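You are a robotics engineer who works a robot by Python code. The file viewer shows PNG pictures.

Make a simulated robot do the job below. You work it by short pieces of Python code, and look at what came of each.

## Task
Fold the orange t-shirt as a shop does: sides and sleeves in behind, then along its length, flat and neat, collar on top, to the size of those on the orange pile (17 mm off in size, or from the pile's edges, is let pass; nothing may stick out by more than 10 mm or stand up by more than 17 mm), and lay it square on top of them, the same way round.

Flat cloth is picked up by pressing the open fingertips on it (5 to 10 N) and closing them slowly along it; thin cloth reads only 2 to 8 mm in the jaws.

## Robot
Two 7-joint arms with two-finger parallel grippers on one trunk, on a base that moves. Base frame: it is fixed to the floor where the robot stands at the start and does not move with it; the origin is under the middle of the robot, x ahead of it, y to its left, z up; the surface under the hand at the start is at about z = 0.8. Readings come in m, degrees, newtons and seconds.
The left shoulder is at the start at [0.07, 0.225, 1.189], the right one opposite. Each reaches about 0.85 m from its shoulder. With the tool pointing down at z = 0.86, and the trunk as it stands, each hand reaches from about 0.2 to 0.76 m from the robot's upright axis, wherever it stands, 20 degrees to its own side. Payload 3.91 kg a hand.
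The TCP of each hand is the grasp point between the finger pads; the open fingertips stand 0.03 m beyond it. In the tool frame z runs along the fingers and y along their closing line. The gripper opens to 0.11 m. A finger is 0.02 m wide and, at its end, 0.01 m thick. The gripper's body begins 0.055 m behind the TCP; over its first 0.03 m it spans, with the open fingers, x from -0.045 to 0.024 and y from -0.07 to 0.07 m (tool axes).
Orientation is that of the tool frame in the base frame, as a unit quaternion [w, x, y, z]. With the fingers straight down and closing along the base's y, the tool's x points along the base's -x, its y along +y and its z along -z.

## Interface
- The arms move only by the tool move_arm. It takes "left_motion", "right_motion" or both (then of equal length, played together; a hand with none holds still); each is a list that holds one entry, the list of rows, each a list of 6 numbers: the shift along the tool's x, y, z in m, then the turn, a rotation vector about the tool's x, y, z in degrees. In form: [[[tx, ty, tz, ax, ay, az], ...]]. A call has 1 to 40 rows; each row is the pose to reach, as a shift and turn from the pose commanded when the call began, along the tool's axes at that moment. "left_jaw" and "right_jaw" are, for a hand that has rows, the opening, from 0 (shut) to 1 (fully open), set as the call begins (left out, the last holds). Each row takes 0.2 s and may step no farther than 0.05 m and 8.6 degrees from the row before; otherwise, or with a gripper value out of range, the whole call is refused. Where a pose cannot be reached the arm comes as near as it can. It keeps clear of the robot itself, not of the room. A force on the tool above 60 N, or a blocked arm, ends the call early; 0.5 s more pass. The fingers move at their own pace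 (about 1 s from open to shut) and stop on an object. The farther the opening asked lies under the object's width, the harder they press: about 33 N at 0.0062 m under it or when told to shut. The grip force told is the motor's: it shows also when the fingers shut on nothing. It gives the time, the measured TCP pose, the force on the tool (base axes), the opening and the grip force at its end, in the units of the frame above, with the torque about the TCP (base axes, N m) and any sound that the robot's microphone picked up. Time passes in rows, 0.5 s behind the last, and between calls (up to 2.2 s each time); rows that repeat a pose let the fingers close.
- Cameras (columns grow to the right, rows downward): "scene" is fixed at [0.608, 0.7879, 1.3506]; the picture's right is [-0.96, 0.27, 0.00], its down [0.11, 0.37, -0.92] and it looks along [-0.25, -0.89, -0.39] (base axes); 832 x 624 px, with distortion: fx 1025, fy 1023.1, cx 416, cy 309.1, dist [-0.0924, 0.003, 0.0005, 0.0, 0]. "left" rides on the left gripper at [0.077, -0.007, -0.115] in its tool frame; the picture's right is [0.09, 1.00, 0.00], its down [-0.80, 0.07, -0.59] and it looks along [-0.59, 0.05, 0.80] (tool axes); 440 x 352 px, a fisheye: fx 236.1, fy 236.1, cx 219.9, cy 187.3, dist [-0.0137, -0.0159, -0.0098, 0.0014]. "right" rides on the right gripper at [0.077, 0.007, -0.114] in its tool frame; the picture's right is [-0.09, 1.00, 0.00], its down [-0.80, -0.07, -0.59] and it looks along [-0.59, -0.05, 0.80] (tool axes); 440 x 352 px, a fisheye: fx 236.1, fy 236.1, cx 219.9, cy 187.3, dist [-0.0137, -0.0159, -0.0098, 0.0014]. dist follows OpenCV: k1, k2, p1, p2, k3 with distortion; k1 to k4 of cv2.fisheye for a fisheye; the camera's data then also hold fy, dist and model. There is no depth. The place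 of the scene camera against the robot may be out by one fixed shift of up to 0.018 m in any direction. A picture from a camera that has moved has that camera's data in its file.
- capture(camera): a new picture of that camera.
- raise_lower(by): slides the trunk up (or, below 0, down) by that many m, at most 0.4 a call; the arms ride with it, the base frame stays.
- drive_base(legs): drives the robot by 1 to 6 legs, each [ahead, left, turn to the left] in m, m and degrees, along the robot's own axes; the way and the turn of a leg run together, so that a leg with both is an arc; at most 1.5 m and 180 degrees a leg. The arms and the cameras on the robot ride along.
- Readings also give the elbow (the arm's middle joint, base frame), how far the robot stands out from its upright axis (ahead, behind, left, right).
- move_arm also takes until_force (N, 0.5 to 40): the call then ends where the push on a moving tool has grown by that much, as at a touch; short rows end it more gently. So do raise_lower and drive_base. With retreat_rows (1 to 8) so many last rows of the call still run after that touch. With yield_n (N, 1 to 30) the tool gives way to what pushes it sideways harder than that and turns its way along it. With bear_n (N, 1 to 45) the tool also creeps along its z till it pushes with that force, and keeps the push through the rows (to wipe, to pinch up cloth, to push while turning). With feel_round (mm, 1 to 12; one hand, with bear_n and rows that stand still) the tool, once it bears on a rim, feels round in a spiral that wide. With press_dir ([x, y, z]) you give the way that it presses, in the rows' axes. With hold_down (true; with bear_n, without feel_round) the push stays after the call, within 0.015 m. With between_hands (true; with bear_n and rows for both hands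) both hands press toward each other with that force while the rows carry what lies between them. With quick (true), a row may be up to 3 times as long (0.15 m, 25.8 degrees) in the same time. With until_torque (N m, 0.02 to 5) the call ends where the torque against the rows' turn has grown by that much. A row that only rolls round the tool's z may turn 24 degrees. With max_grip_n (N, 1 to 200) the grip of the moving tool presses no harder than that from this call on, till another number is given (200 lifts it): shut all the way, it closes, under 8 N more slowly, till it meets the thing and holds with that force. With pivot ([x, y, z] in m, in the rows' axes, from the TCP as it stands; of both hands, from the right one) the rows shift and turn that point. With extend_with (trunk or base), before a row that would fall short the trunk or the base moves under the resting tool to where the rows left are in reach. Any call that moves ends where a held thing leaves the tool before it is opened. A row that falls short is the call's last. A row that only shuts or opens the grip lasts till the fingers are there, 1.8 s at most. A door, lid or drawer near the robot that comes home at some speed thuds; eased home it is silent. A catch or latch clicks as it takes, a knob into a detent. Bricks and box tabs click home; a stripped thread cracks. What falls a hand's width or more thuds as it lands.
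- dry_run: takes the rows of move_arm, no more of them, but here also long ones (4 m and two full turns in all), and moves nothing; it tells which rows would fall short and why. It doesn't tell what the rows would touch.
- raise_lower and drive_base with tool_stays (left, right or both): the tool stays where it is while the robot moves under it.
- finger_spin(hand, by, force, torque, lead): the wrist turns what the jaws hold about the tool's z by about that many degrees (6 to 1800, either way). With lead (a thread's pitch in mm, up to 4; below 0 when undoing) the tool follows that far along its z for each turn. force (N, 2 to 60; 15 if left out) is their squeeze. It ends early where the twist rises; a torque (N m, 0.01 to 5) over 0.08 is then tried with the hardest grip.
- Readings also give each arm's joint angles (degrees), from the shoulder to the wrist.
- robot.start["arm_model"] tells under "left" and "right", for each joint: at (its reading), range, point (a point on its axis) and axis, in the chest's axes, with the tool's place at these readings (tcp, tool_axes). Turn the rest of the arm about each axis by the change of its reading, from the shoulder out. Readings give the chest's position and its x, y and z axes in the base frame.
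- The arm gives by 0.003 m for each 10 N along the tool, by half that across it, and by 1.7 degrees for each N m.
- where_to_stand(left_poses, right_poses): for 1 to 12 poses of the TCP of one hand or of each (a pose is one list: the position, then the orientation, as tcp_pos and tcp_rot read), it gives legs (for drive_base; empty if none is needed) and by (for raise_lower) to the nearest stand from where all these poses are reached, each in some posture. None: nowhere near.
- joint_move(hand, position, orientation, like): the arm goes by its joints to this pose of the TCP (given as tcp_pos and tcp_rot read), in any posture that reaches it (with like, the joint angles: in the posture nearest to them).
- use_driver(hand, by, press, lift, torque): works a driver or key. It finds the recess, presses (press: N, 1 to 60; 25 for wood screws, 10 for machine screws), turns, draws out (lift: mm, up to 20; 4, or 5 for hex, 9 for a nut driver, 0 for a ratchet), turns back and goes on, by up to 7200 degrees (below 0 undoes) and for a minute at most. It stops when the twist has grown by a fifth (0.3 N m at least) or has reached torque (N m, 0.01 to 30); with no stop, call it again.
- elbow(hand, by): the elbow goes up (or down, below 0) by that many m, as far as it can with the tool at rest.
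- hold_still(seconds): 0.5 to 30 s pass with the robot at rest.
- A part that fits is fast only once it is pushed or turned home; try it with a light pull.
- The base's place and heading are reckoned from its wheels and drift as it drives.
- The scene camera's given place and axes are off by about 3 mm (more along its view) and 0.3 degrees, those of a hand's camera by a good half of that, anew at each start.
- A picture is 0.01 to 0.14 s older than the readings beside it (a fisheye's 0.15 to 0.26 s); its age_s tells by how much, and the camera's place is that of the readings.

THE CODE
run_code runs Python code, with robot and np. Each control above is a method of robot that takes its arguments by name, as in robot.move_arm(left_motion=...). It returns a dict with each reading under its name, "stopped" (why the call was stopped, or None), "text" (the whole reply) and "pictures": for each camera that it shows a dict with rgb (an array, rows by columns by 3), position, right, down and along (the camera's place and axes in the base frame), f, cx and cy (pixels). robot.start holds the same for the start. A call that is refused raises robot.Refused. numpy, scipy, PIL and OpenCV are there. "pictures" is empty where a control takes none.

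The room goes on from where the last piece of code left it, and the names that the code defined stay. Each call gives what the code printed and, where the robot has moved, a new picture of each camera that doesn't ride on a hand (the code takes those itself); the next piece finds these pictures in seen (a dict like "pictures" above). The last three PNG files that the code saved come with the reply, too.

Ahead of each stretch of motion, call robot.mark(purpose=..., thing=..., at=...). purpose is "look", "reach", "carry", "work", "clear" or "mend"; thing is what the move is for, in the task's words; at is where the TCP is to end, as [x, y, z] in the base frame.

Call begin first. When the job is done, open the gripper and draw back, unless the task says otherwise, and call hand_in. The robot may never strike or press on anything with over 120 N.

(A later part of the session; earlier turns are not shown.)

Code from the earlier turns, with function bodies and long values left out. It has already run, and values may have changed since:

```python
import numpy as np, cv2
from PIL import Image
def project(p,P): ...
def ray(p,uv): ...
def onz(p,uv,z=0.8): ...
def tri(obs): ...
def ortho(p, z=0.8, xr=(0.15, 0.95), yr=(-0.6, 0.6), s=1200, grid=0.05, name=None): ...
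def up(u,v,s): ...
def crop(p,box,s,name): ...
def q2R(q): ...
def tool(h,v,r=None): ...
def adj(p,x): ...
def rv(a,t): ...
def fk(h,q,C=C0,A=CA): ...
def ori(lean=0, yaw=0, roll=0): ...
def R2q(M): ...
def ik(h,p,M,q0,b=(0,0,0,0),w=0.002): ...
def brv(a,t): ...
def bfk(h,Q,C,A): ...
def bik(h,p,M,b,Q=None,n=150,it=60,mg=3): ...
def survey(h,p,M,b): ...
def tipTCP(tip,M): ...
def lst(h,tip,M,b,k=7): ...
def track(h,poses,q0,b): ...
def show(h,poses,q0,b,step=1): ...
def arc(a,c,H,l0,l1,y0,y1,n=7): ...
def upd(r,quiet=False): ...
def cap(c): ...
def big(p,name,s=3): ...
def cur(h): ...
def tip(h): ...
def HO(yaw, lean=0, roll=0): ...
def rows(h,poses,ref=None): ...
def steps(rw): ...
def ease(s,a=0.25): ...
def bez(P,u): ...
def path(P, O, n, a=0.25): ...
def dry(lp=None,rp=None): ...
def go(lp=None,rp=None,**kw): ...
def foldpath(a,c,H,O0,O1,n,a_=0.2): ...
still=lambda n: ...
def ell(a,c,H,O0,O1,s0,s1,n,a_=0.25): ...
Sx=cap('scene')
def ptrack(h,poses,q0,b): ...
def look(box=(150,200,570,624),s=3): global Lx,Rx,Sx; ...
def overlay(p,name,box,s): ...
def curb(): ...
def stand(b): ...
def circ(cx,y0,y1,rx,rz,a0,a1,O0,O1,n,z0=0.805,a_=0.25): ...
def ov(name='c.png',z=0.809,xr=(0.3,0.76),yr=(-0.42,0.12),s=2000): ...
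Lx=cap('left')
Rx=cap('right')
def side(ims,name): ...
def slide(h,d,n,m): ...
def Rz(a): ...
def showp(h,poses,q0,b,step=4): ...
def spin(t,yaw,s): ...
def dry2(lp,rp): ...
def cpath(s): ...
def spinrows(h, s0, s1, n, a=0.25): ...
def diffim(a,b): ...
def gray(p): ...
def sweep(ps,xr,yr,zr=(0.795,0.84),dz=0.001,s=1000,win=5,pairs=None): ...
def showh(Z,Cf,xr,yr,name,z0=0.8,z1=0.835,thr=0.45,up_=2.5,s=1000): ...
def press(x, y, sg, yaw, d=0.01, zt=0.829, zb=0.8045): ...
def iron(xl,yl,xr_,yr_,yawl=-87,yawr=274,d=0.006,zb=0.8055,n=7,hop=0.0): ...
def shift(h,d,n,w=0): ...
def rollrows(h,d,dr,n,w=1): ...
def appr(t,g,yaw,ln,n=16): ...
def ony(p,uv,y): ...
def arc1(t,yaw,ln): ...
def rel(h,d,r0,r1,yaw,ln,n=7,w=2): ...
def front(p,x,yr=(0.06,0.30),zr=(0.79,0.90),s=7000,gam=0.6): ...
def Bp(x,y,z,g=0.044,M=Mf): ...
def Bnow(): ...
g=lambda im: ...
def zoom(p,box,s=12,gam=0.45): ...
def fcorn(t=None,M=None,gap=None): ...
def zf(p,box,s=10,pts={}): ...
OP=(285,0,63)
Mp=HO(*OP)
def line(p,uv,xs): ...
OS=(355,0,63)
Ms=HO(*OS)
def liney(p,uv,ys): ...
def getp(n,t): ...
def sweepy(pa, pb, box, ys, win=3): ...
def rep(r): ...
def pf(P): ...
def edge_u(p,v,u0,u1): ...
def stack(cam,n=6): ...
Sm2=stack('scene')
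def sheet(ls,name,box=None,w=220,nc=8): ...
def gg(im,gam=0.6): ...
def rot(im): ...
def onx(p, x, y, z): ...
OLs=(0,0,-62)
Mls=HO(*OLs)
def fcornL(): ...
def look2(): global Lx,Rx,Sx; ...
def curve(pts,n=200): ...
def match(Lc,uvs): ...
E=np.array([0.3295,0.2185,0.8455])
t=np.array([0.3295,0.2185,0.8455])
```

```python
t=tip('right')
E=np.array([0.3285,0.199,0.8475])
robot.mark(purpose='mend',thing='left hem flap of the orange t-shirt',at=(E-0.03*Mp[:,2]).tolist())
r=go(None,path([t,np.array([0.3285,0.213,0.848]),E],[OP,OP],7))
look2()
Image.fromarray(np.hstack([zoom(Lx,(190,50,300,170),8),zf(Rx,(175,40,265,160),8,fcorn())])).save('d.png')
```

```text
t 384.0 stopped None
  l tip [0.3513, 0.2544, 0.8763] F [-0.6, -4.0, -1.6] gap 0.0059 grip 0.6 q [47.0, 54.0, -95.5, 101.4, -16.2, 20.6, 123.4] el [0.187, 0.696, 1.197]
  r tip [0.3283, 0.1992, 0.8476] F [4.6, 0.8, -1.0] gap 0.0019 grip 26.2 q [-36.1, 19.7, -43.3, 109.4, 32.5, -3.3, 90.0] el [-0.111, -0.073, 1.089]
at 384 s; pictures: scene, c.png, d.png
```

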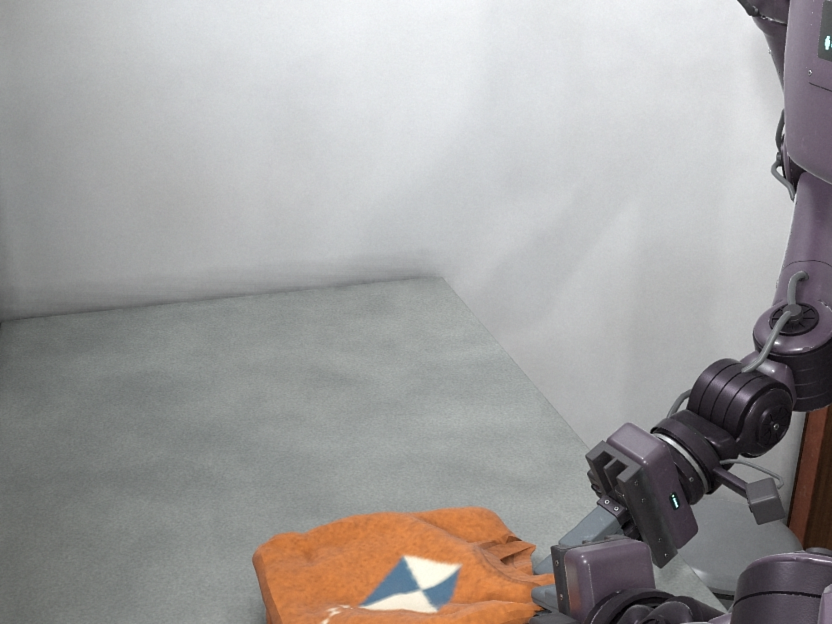

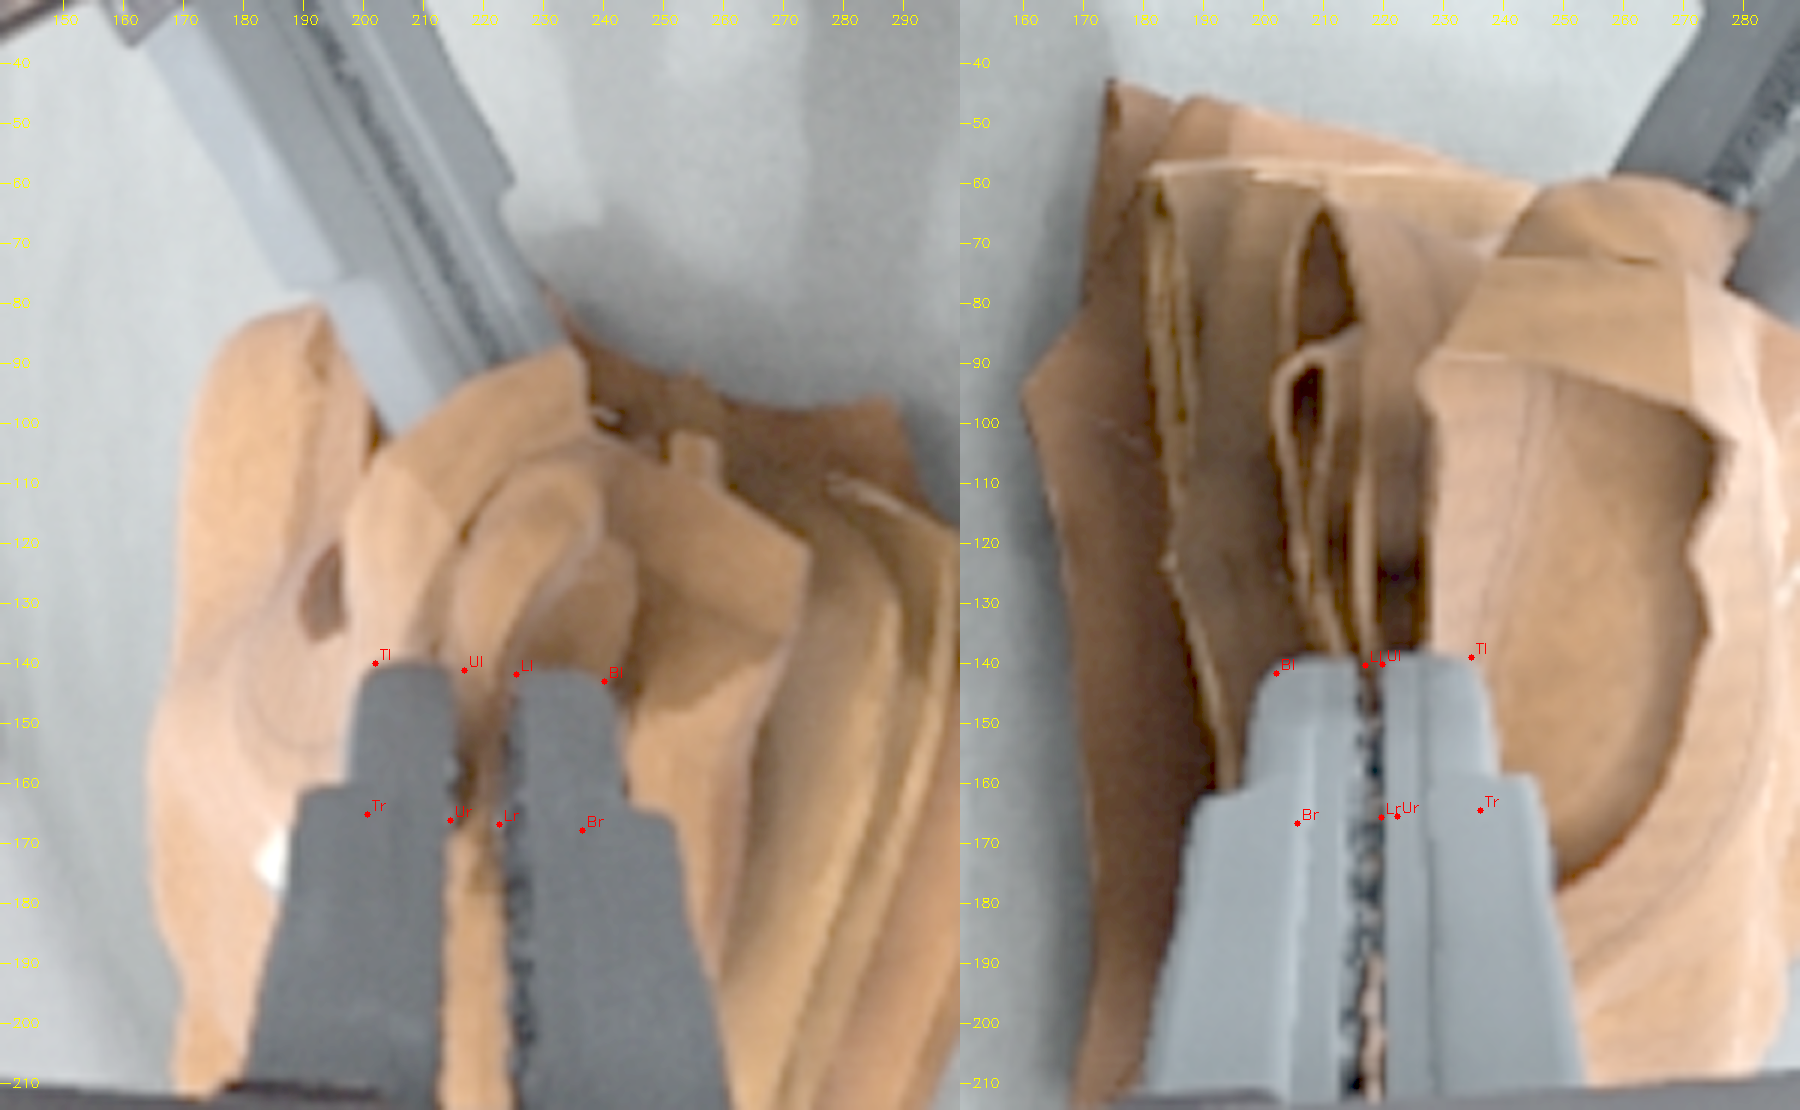

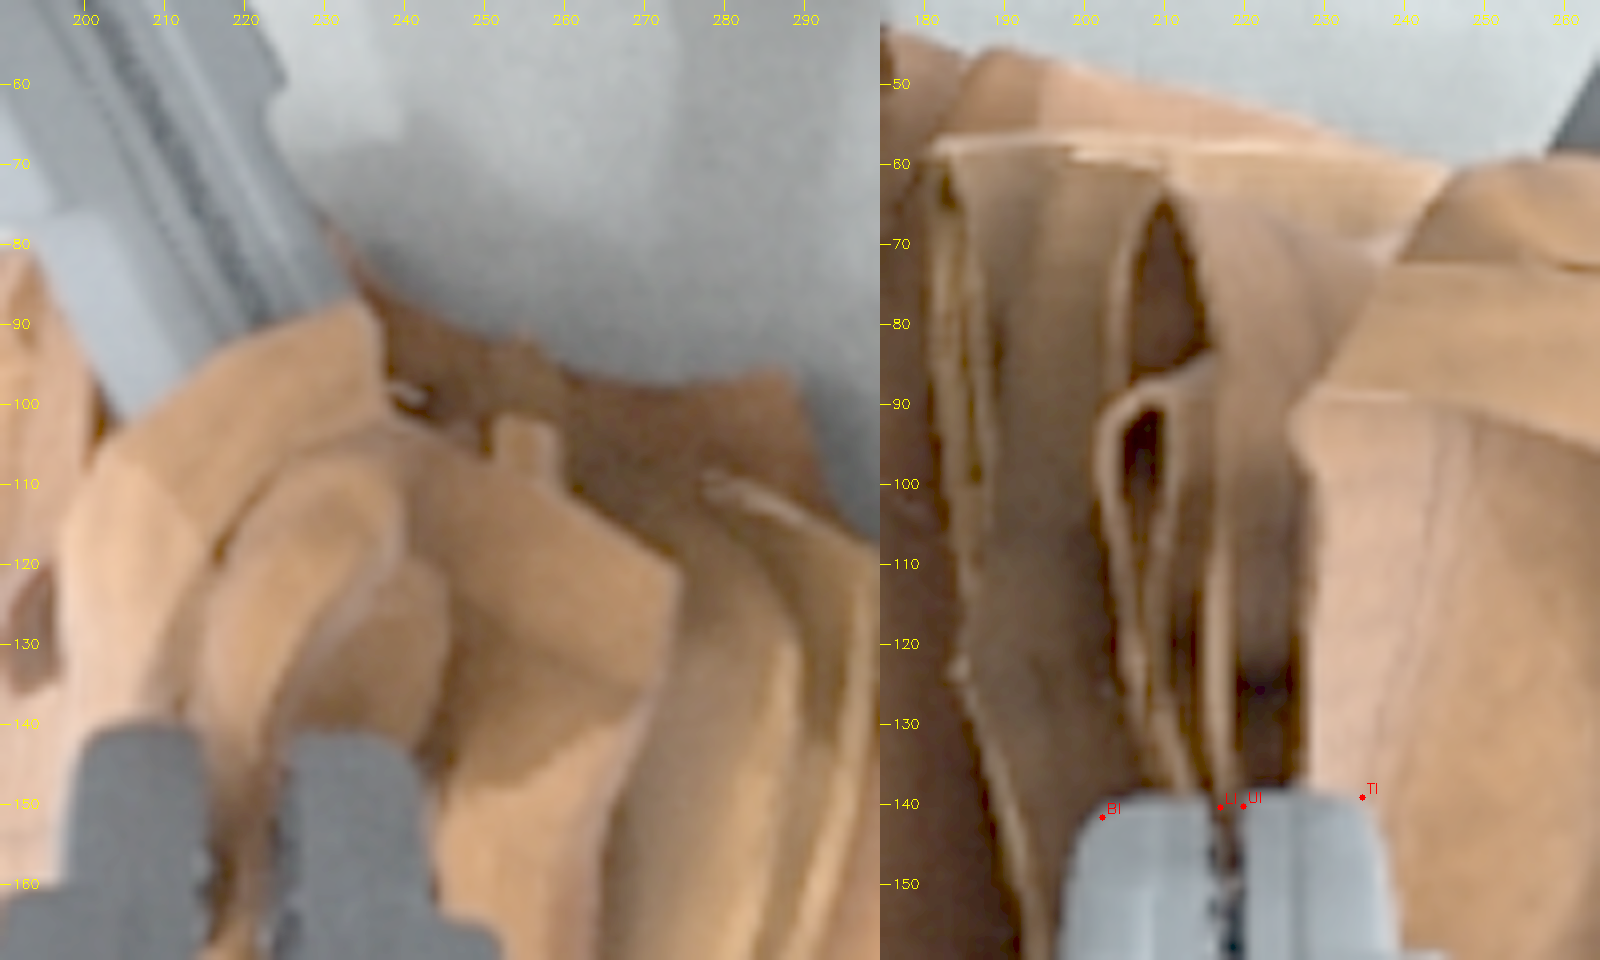

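```python
Lq4,Rq4=Lx,Rx
print('hem tip',tri([(Lx,(274.5,121)),(Rx,(210,62.5))]))
print('inner',tri([(Lx,(257,102)),(Rx,(203,90))]))
print('pile top corner',tri([(Lx,(299,118)),(Rx,(181,58))]))
print('pile collar',tri([(Lx,(256,92)),(Rx,(184.5,123))]))
Image.fromarray(np.vstack([zoom(Sm2,(240,480,610,624),4),zoom(Sx,(240,480,610,624),4)])).save('d.png')
```

```text
hem tip (array([0.32643984, 0.26176055, 0.83895715]), [0.0001, 0.0001])
inner (array([0.3179943 , 0.24206255, 0.84043691]), [0.0009, 0.0009])
pile top corner (array([0.32317604, 0.2659076 , 0.81798173]), [0.0003, 0.0003])
pile collar (array([0.31623858, 0.22007516, 0.82661181]), [0.0001, 0.0001])
at 384 s; pictures: d.png
```

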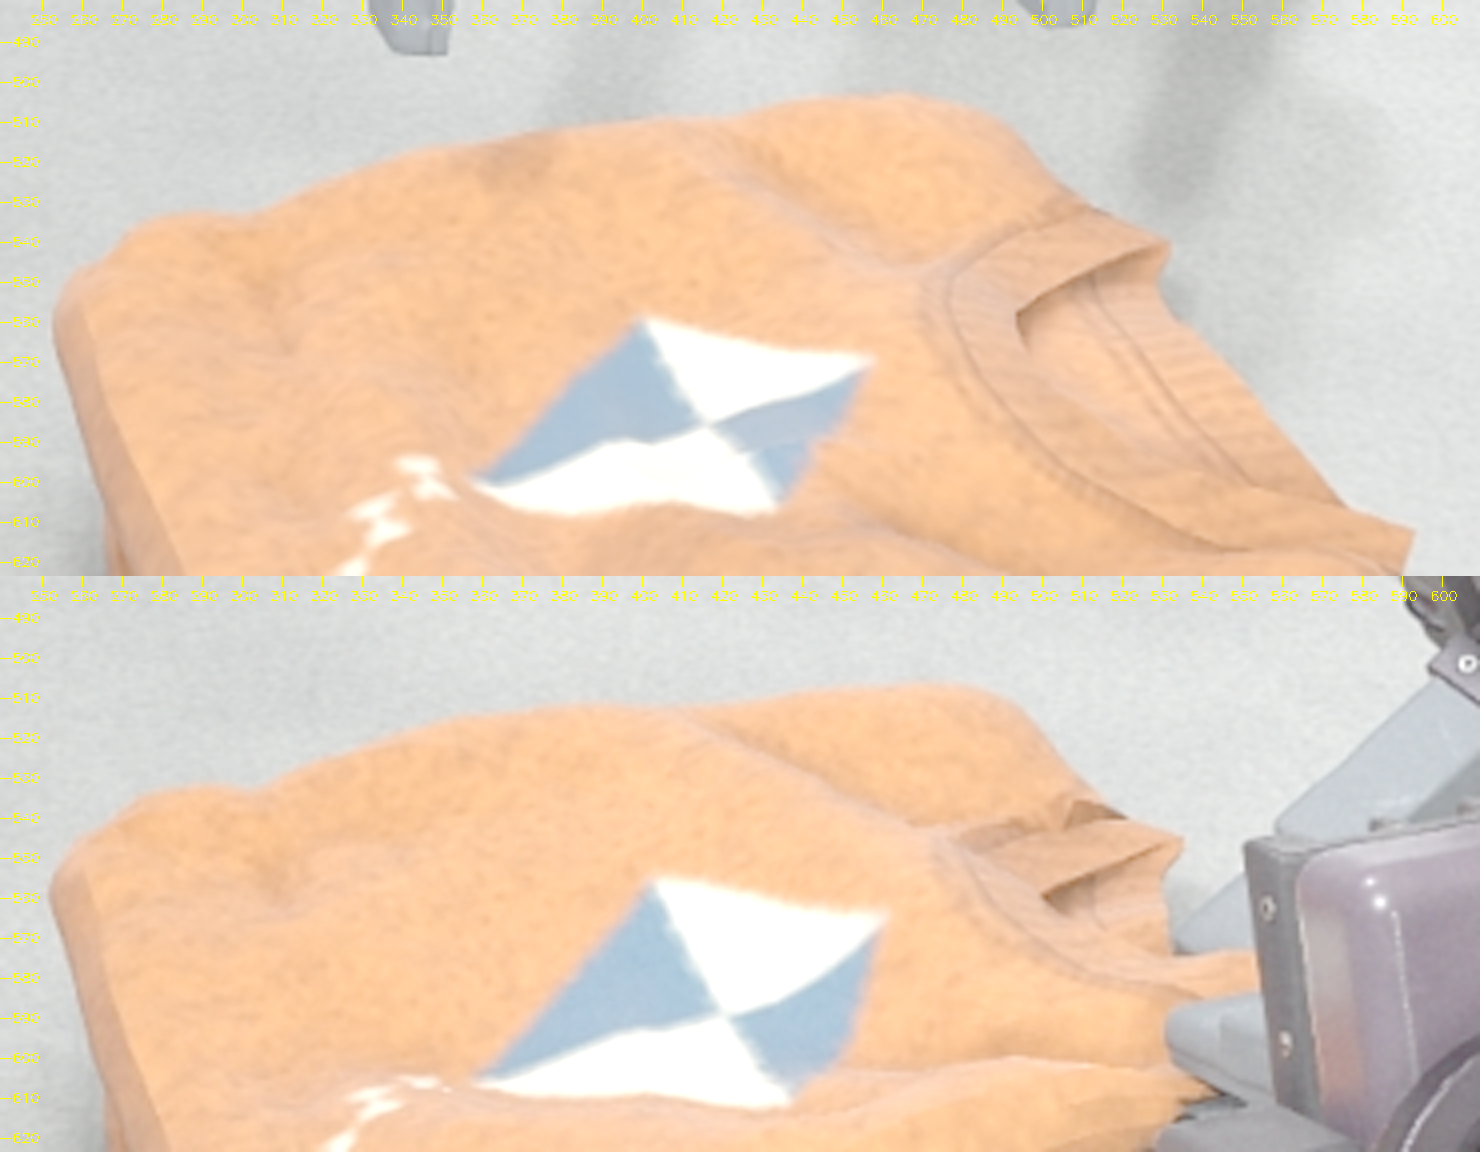

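```python
t=tip('right')
t1=t+np.array([0.0,0,0.003])
E=np.array([0.275,0.192,0.862])
robot.mark(purpose='clear',thing='left hem flap of the orange t-shirt',at=(E-0.03*Mp[:,2]).tolist())
r=go(None,path([t,t1],[OP,OP],3)+path([t1,np.array([0.30,0.194,0.851]),E],[OP,OP],7),right_jaw=0.012/0.11)
look2()
Image.fromarray(np.hstack([zoom(Lx,(190,50,300,170),8),zf(Rx,(175,40,265,160),8,fcorn())])).save('d.png')
```

```text
t 386.2 stopped None
  l tip [0.3513, 0.2544, 0.8763] F [-0.7, -3.9, -1.5] gap 0.0059 grip 0.6 q [47.0, 54.0, -95.5, 101.3, -16.2, 20.6, 123.4] el [0.188, 0.696, 1.197]
  r tip [0.2751, 0.1921, 0.8623] F [3.5, -1.8, -1.6] gap 0.0118 grip 0.0 q [-44.4, 23.1, -45.2, 114.1, 36.0, 1.9, 88.0] el [-0.141, -0.089, 1.119]
at 386 s; pictures: scene, c.png, d.png
```

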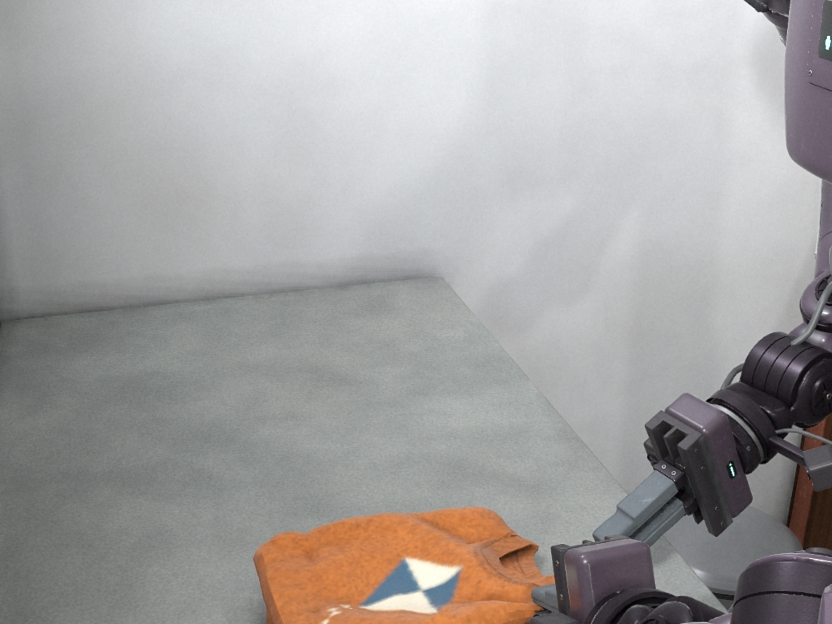

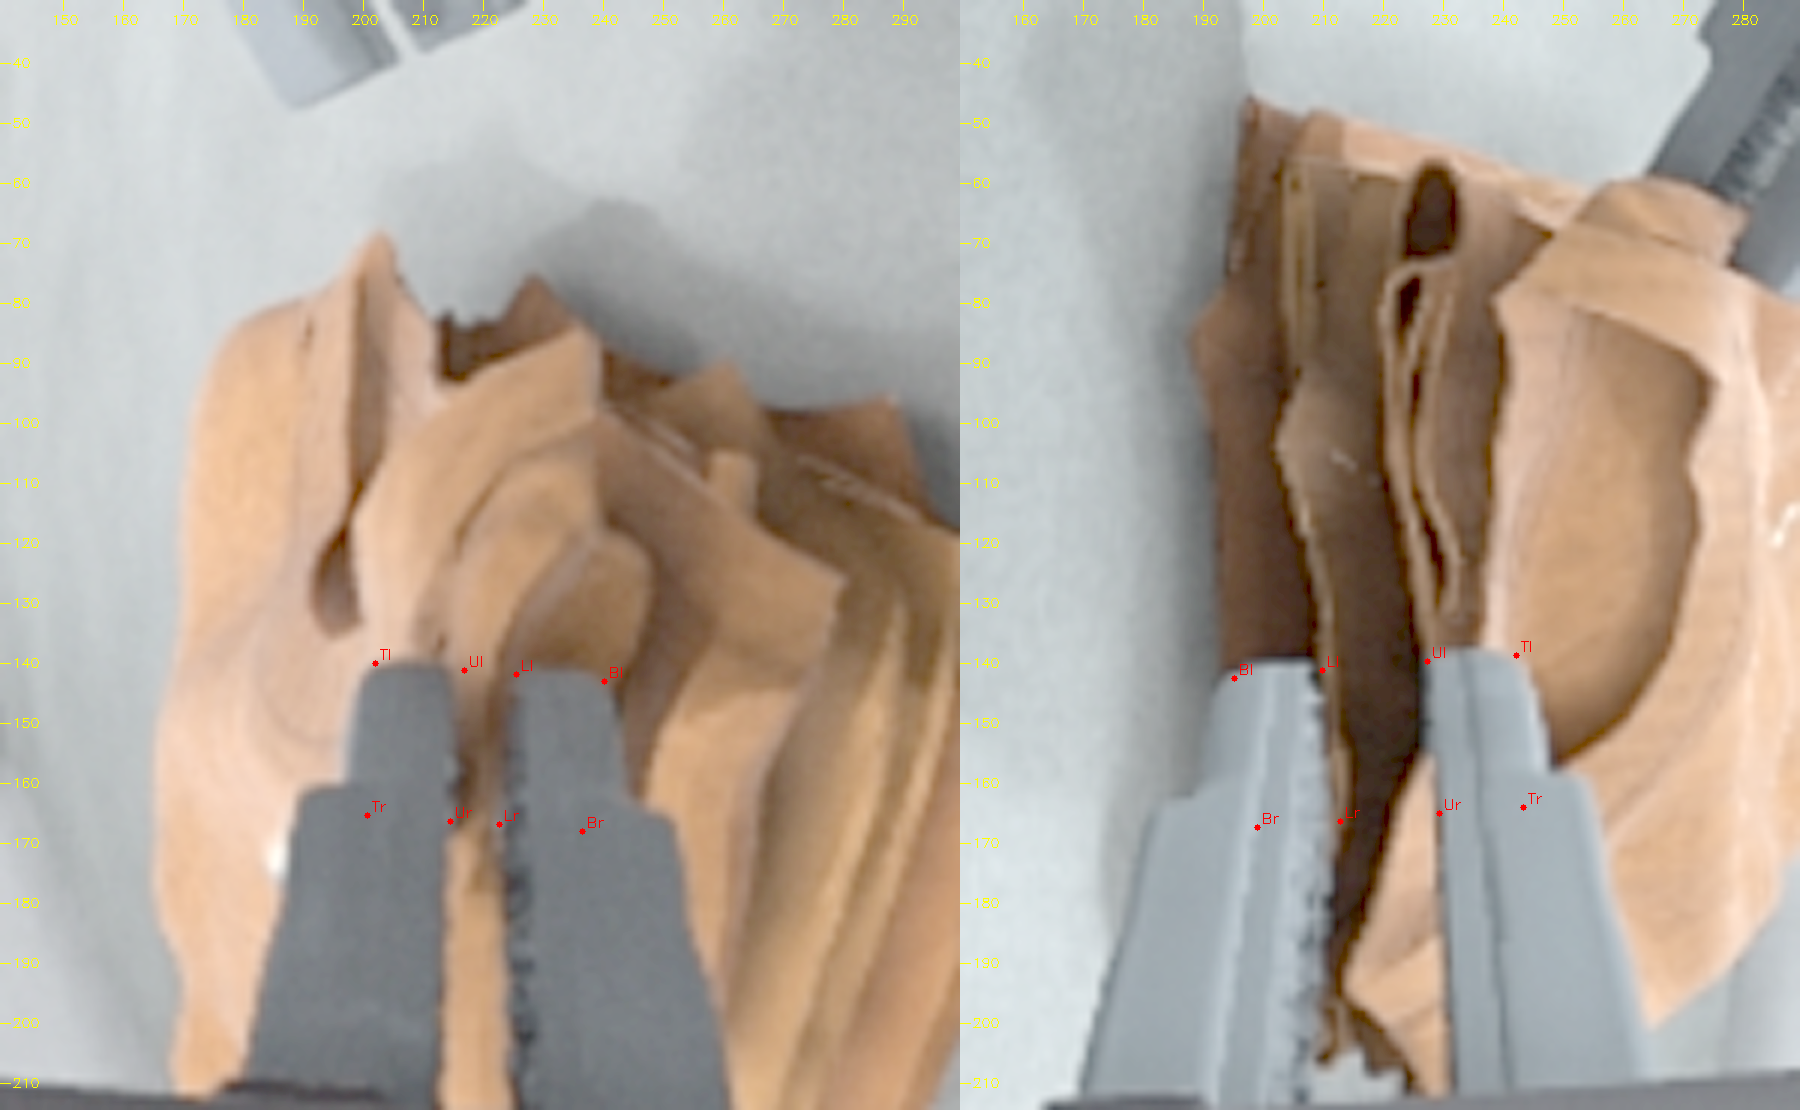

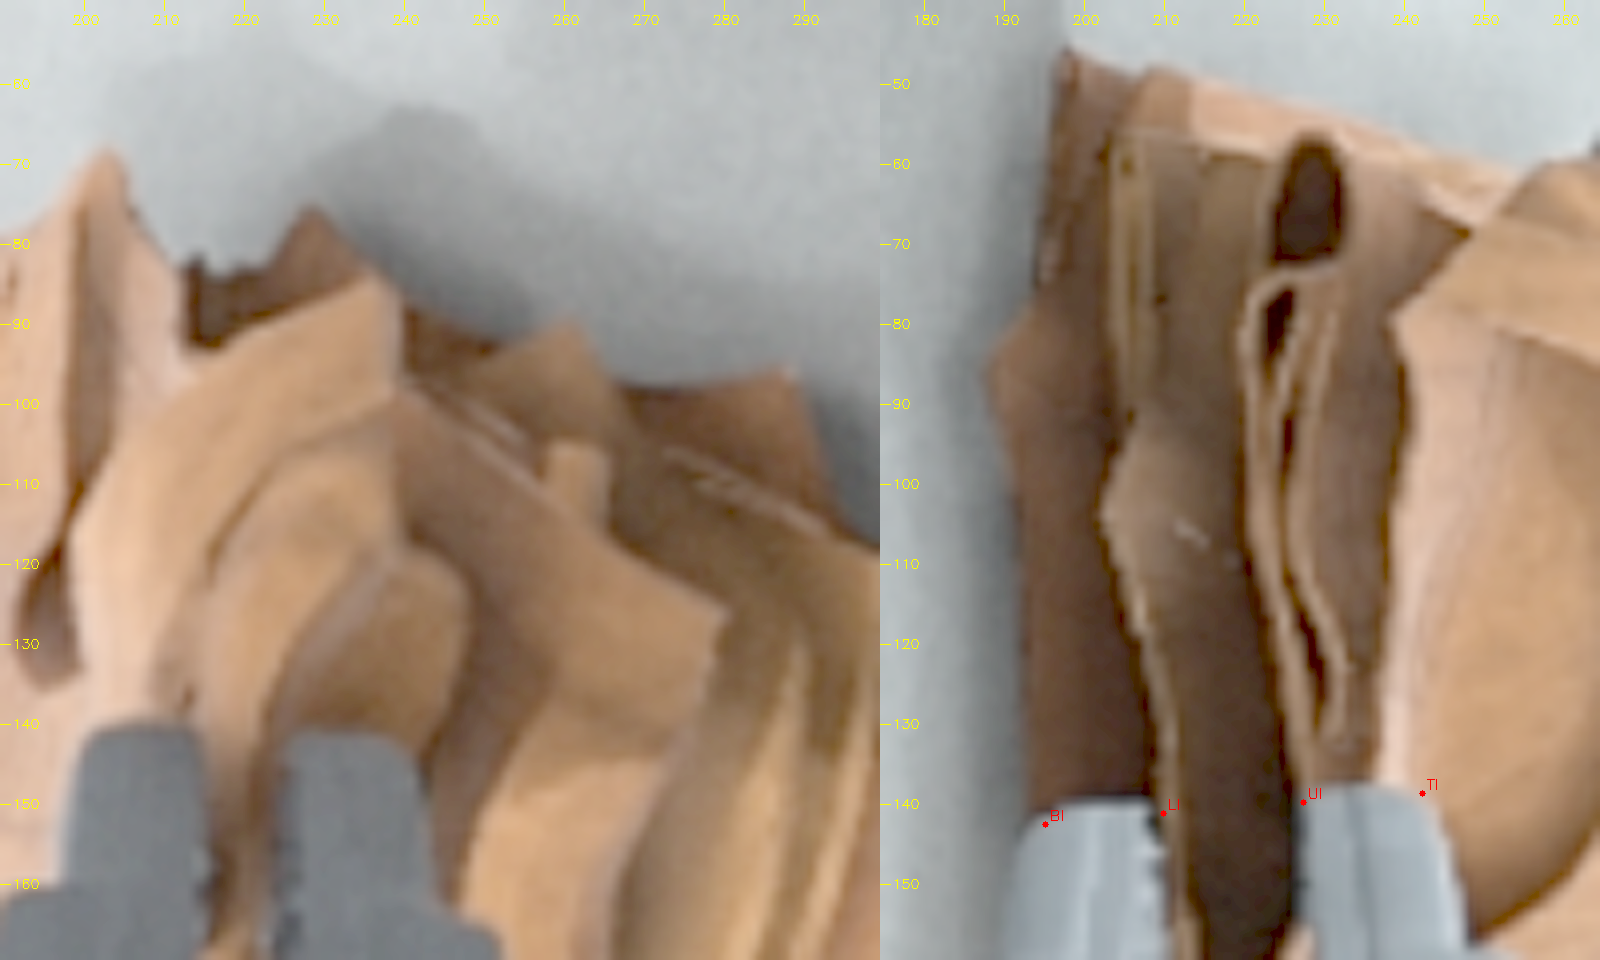

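```python
Lq5,Rq5=Lx,Rx
print('hem tip',tri([(Lx,(280.5,126)),(Rx,(229,56))]))
print('inner',tri([(Lx,(264,105)),(Rx,(221,76))]))
print('pile collar',tri([(Lx,(261,89.5)),(Rx,(202.5,103))]))
print('collar tip',tri([(Lx,(236.5,84)),(Rx,(238.5,79))]))
print('collar R',tri([(Lx,(202.7,68)),(Sx,(537.5,545.5))]))
Image.fromarray(np.hstack([zoom(Rx,(190,150,290,225),8),zoom(Lx,(150,60,320,215),4)[:600]])).save('d.png')
Image.fromarray(zoom(Sx,(240,480,610,624),4)).save('e.png')
```

```text
hem tip (array([0.32755396, 0.26879283, 0.84023916]), [0.0011, 0.0011])
inner (array([0.31857486, 0.24844612, 0.83909814]), [0.0004, 0.0004])
pile collar (array([0.31283563, 0.22410185, 0.82466224]), [0.0003, 0.0003])
collar tip (array([0.30347583, 0.24486494, 0.86229631]), [0.0008, 0.0008])
collar R (array([0.3084482 , 0.13861975, 0.83981193]), [0.0004, 0.0004])
at 386 s; pictures: d.png, e.png
```

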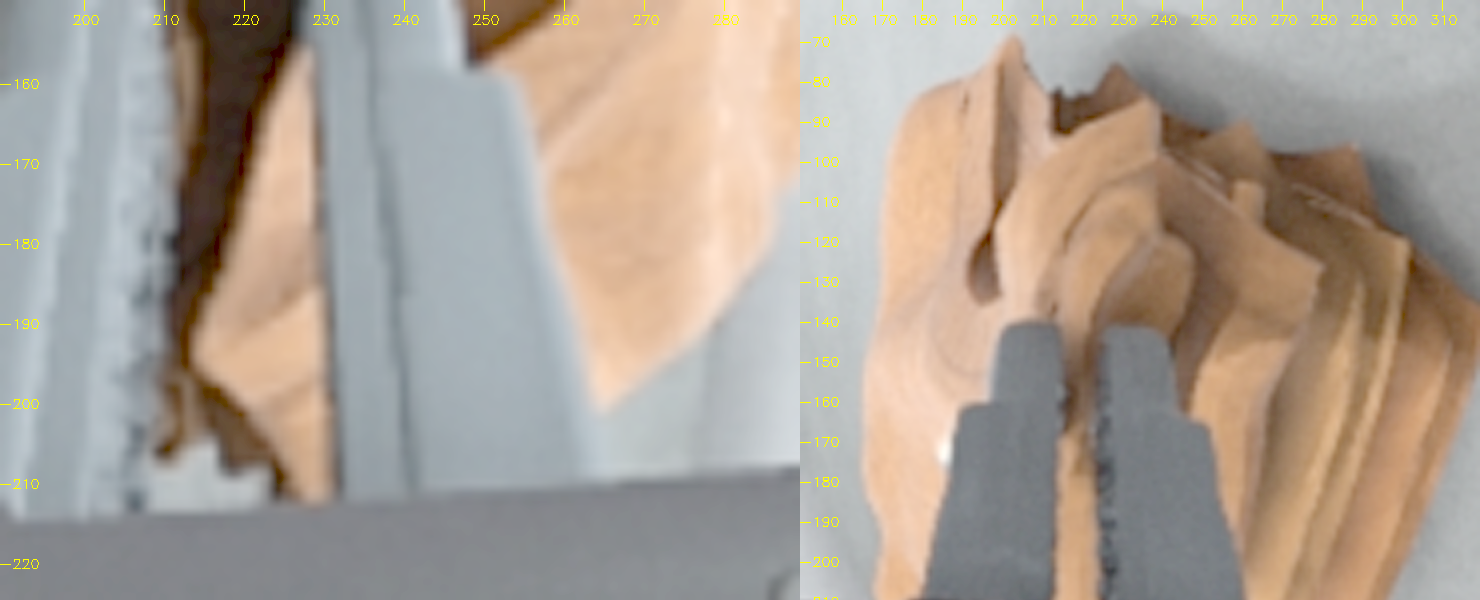

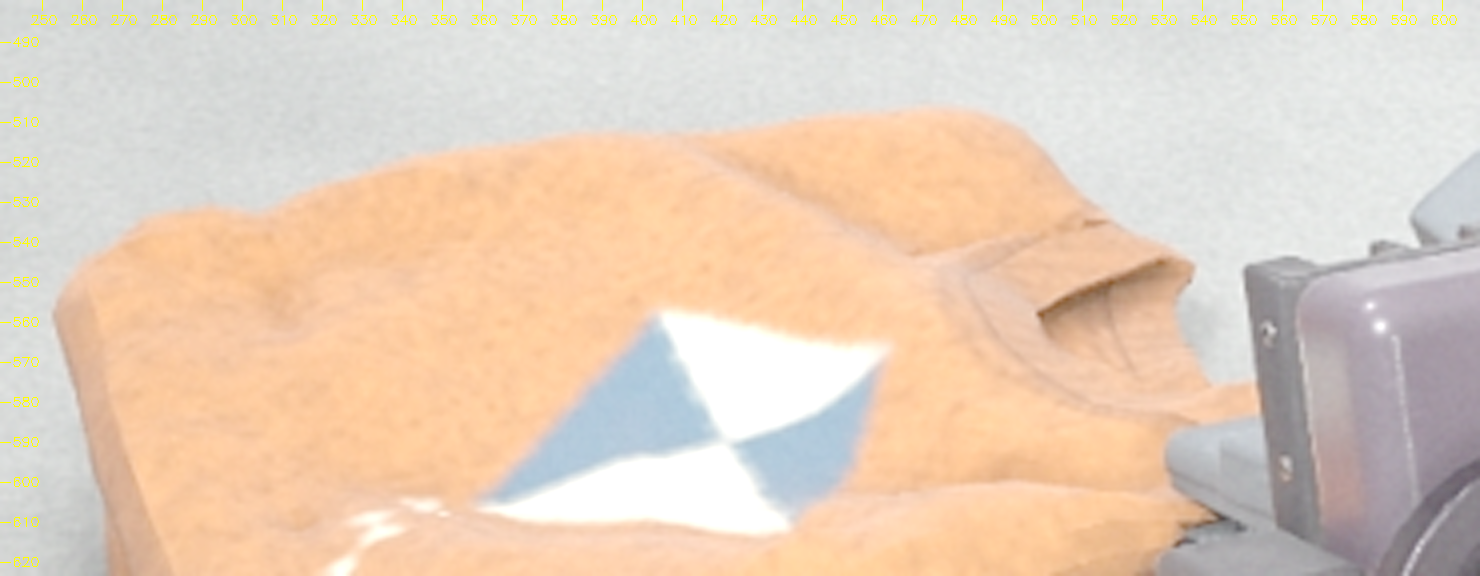

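```python
t=tip('right');tl=tip('left')
E=np.array([0.364,0.078,0.869]);El=np.array([0.354,0.249,0.865])
rp=path([t,np.array([0.255,0.12,0.885]),np.array([0.325,0.02,0.895]),E],[OP,OS],17)
lp=path([tl,El],[OLs,OLs],10)+[(El,Mls)]*7
print(steps(rows('right',rp)))
for c,C in rp[::2]: print(c.round(3))
d=robot.dry_run(left_motion=rows('left',lp),right_motion=rows('right',rp))['text'];print(d)
if 'every row' in d:
    robot.mark(purpose='reach',thing='right fold of the top half of the orange t-shirt',at=(E-0.03*Ms[:,2]).tolist())
    r=go(lp,rp,right_jaw=0.030/0.11)
    look2()
```

```text
(np.float64(0.021), np.float64(5.5))
[0.275 0.19  0.863]
[0.272 0.174 0.868]
[0.274 0.141 0.875]
[0.285 0.108 0.881]
[0.302 0.08  0.884]
[0.323 0.064 0.883]
[0.345 0.062 0.878]
[0.36  0.072 0.872]
[0.364 0.078 0.869]
every row is in reach
t 390.7 stopped None
  l tip [0.3545, 0.2488, 0.8648] F [-0.8, -2.7, -0.5] gap 0.0059 grip 0.7 q [46.1, 52.0, -95.5, 99.0, -15.7, 20.8, 122.7] el [0.191, 0.689, 1.189]
  r tip [0.3639, 0.0781, 0.8686] F [-0.4, -2.1, -1.9] gap 0.0299 grip 0.0 q [7.6, 60.9, -41.7, 92.4, -45.2, 32.1, 101.2] el [0.082, -0.241, 1.175]
at 391 s; pictures: scene, c.png
```

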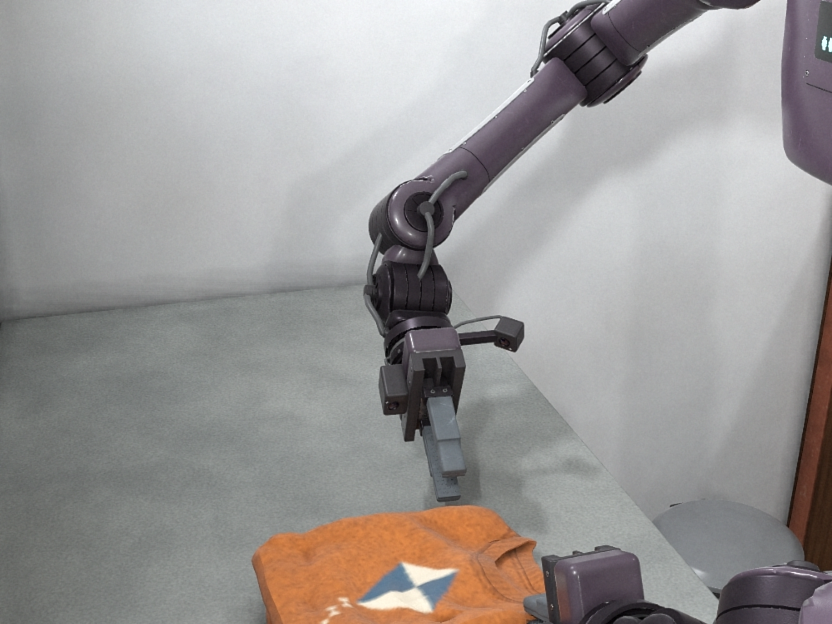

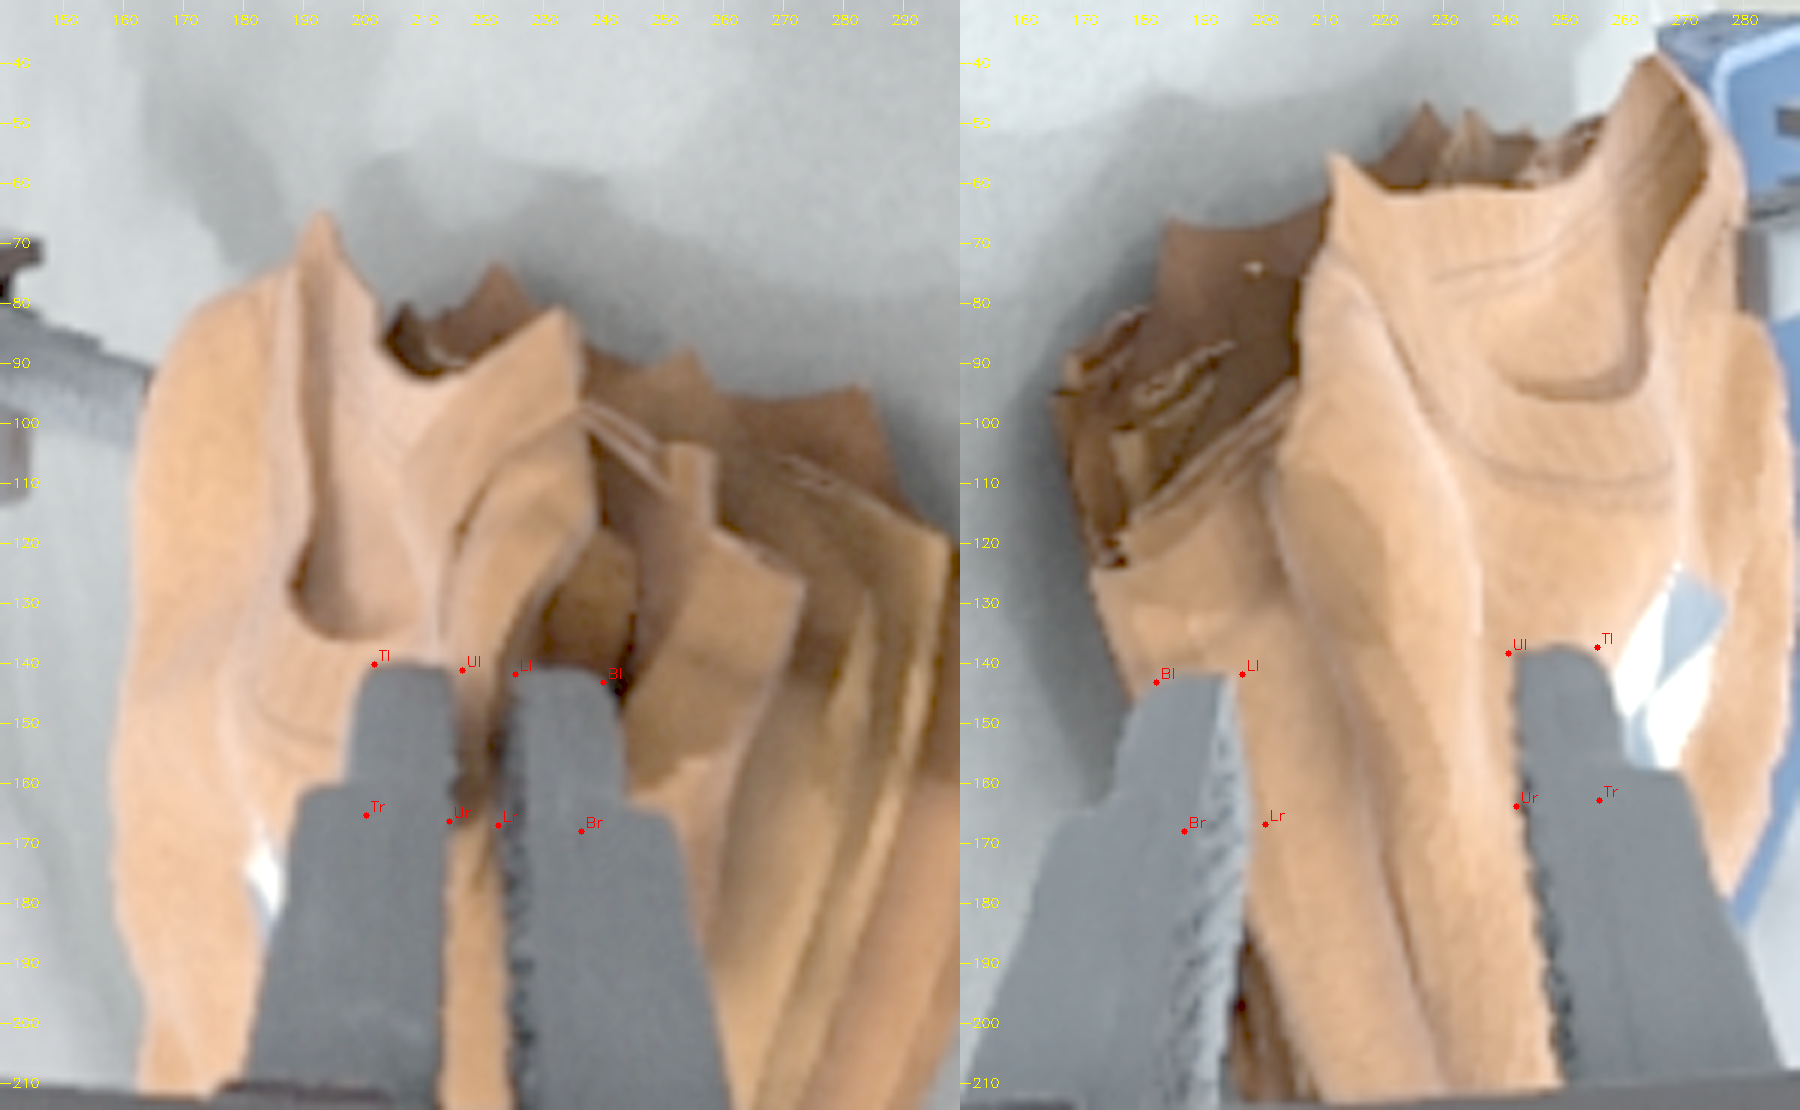

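```python
Lq6,Rq6=Lx,Rx
for uv in [(200.5,111),(204,125),(210,140),(215,155),(219,170),(223,185)]:
    print('under',uv,liney(Rx,uv,[0.094,0.10,0.106]))
print('lobe',liney(Rx,(171.5,124.5),[0.0825,0.085]))
print('collar R',tri([(Lx,(193,65)),(Rx,(211.5,55)),(Sx,(535.5,542.5))]))
print('collar L',tri([(Lx,(232.5,81)),(Rx,(265,38.5))]))
print('left hem tip',liney(Lx,(273.5,126.5),[0.268,0.27]))
```

```text
under (200.5, 111) [[0.3404, 0.094, 0.8482], [0.3433, 0.1, 0.8441], [0.3461, 0.106, 0.84]]
under (204, 125) [[0.352, 0.094, 0.849], [0.3554, 0.1, 0.845], [0.3588, 0.106, 0.8409]]
under (210, 140) [[0.3648, 0.094, 0.852], [0.3688, 0.1, 0.8481], [0.3727, 0.106, 0.8442]]
under (215, 155) [[0.3785, 0.094, 0.8542], [0.383, 0.1, 0.8504], [0.3876, 0.106, 0.8466]]
under (219, 170) [[0.3933, 0.094, 0.8557], [0.3986, 0.1, 0.8519], [0.4038, 0.106, 0.8482]]
under (223, 185) [[0.4095, 0.094, 0.8572], [0.4155, 0.1, 0.8536], [0.4215, 0.106, 0.8499]]
lobe [[0.3473, 0.0825, 0.8278], [0.3487, 0.085, 0.8256]]
collar R (array([0.30753514, 0.13521932, 0.84053174]), [0.0005, 0.0015, 0.0015])
collar L (array([0.30423355, 0.24114423, 0.85615309]), [0.0001, 0.0001])
left hem tip [[0.3281, 0.268, 0.8383], [0.3271, 0.27, 0.8402]]
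at 391 s; pictures: none, as the robot has not moved
```

```python
t=tip('right')
E=np.array([0.370,0.108,0.8595])
robot.mark(purpose='reach',thing='right fold of the top half of the orange t-shirt',at=(E-0.03*Ms[:,2]).tolist())
r=go(None,path([t,np.array([0.368,0.097,0.8625]),E],[OS,OS],6))
look2()
```

```text
t 392.1 stopped None
  l tip [0.3545, 0.2489, 0.8647] F [-0.9, -2.8, -0.6] gap 0.0059 grip 0.4 q [46.1, 52.0, -95.5, 99.0, -15.7, 20.8, 122.7] el [0.191, 0.689, 1.189]
  r tip [0.3704, 0.1079, 0.8591] F [0.6, -3.5, -1.6] gap 0.0299 grip 0.1 q [10.3, 56.3, -43.6, 91.3, -46.2, 28.0, 101.2] el [0.092, -0.227, 1.157]
at 393 s; pictures: scene, c.png
```

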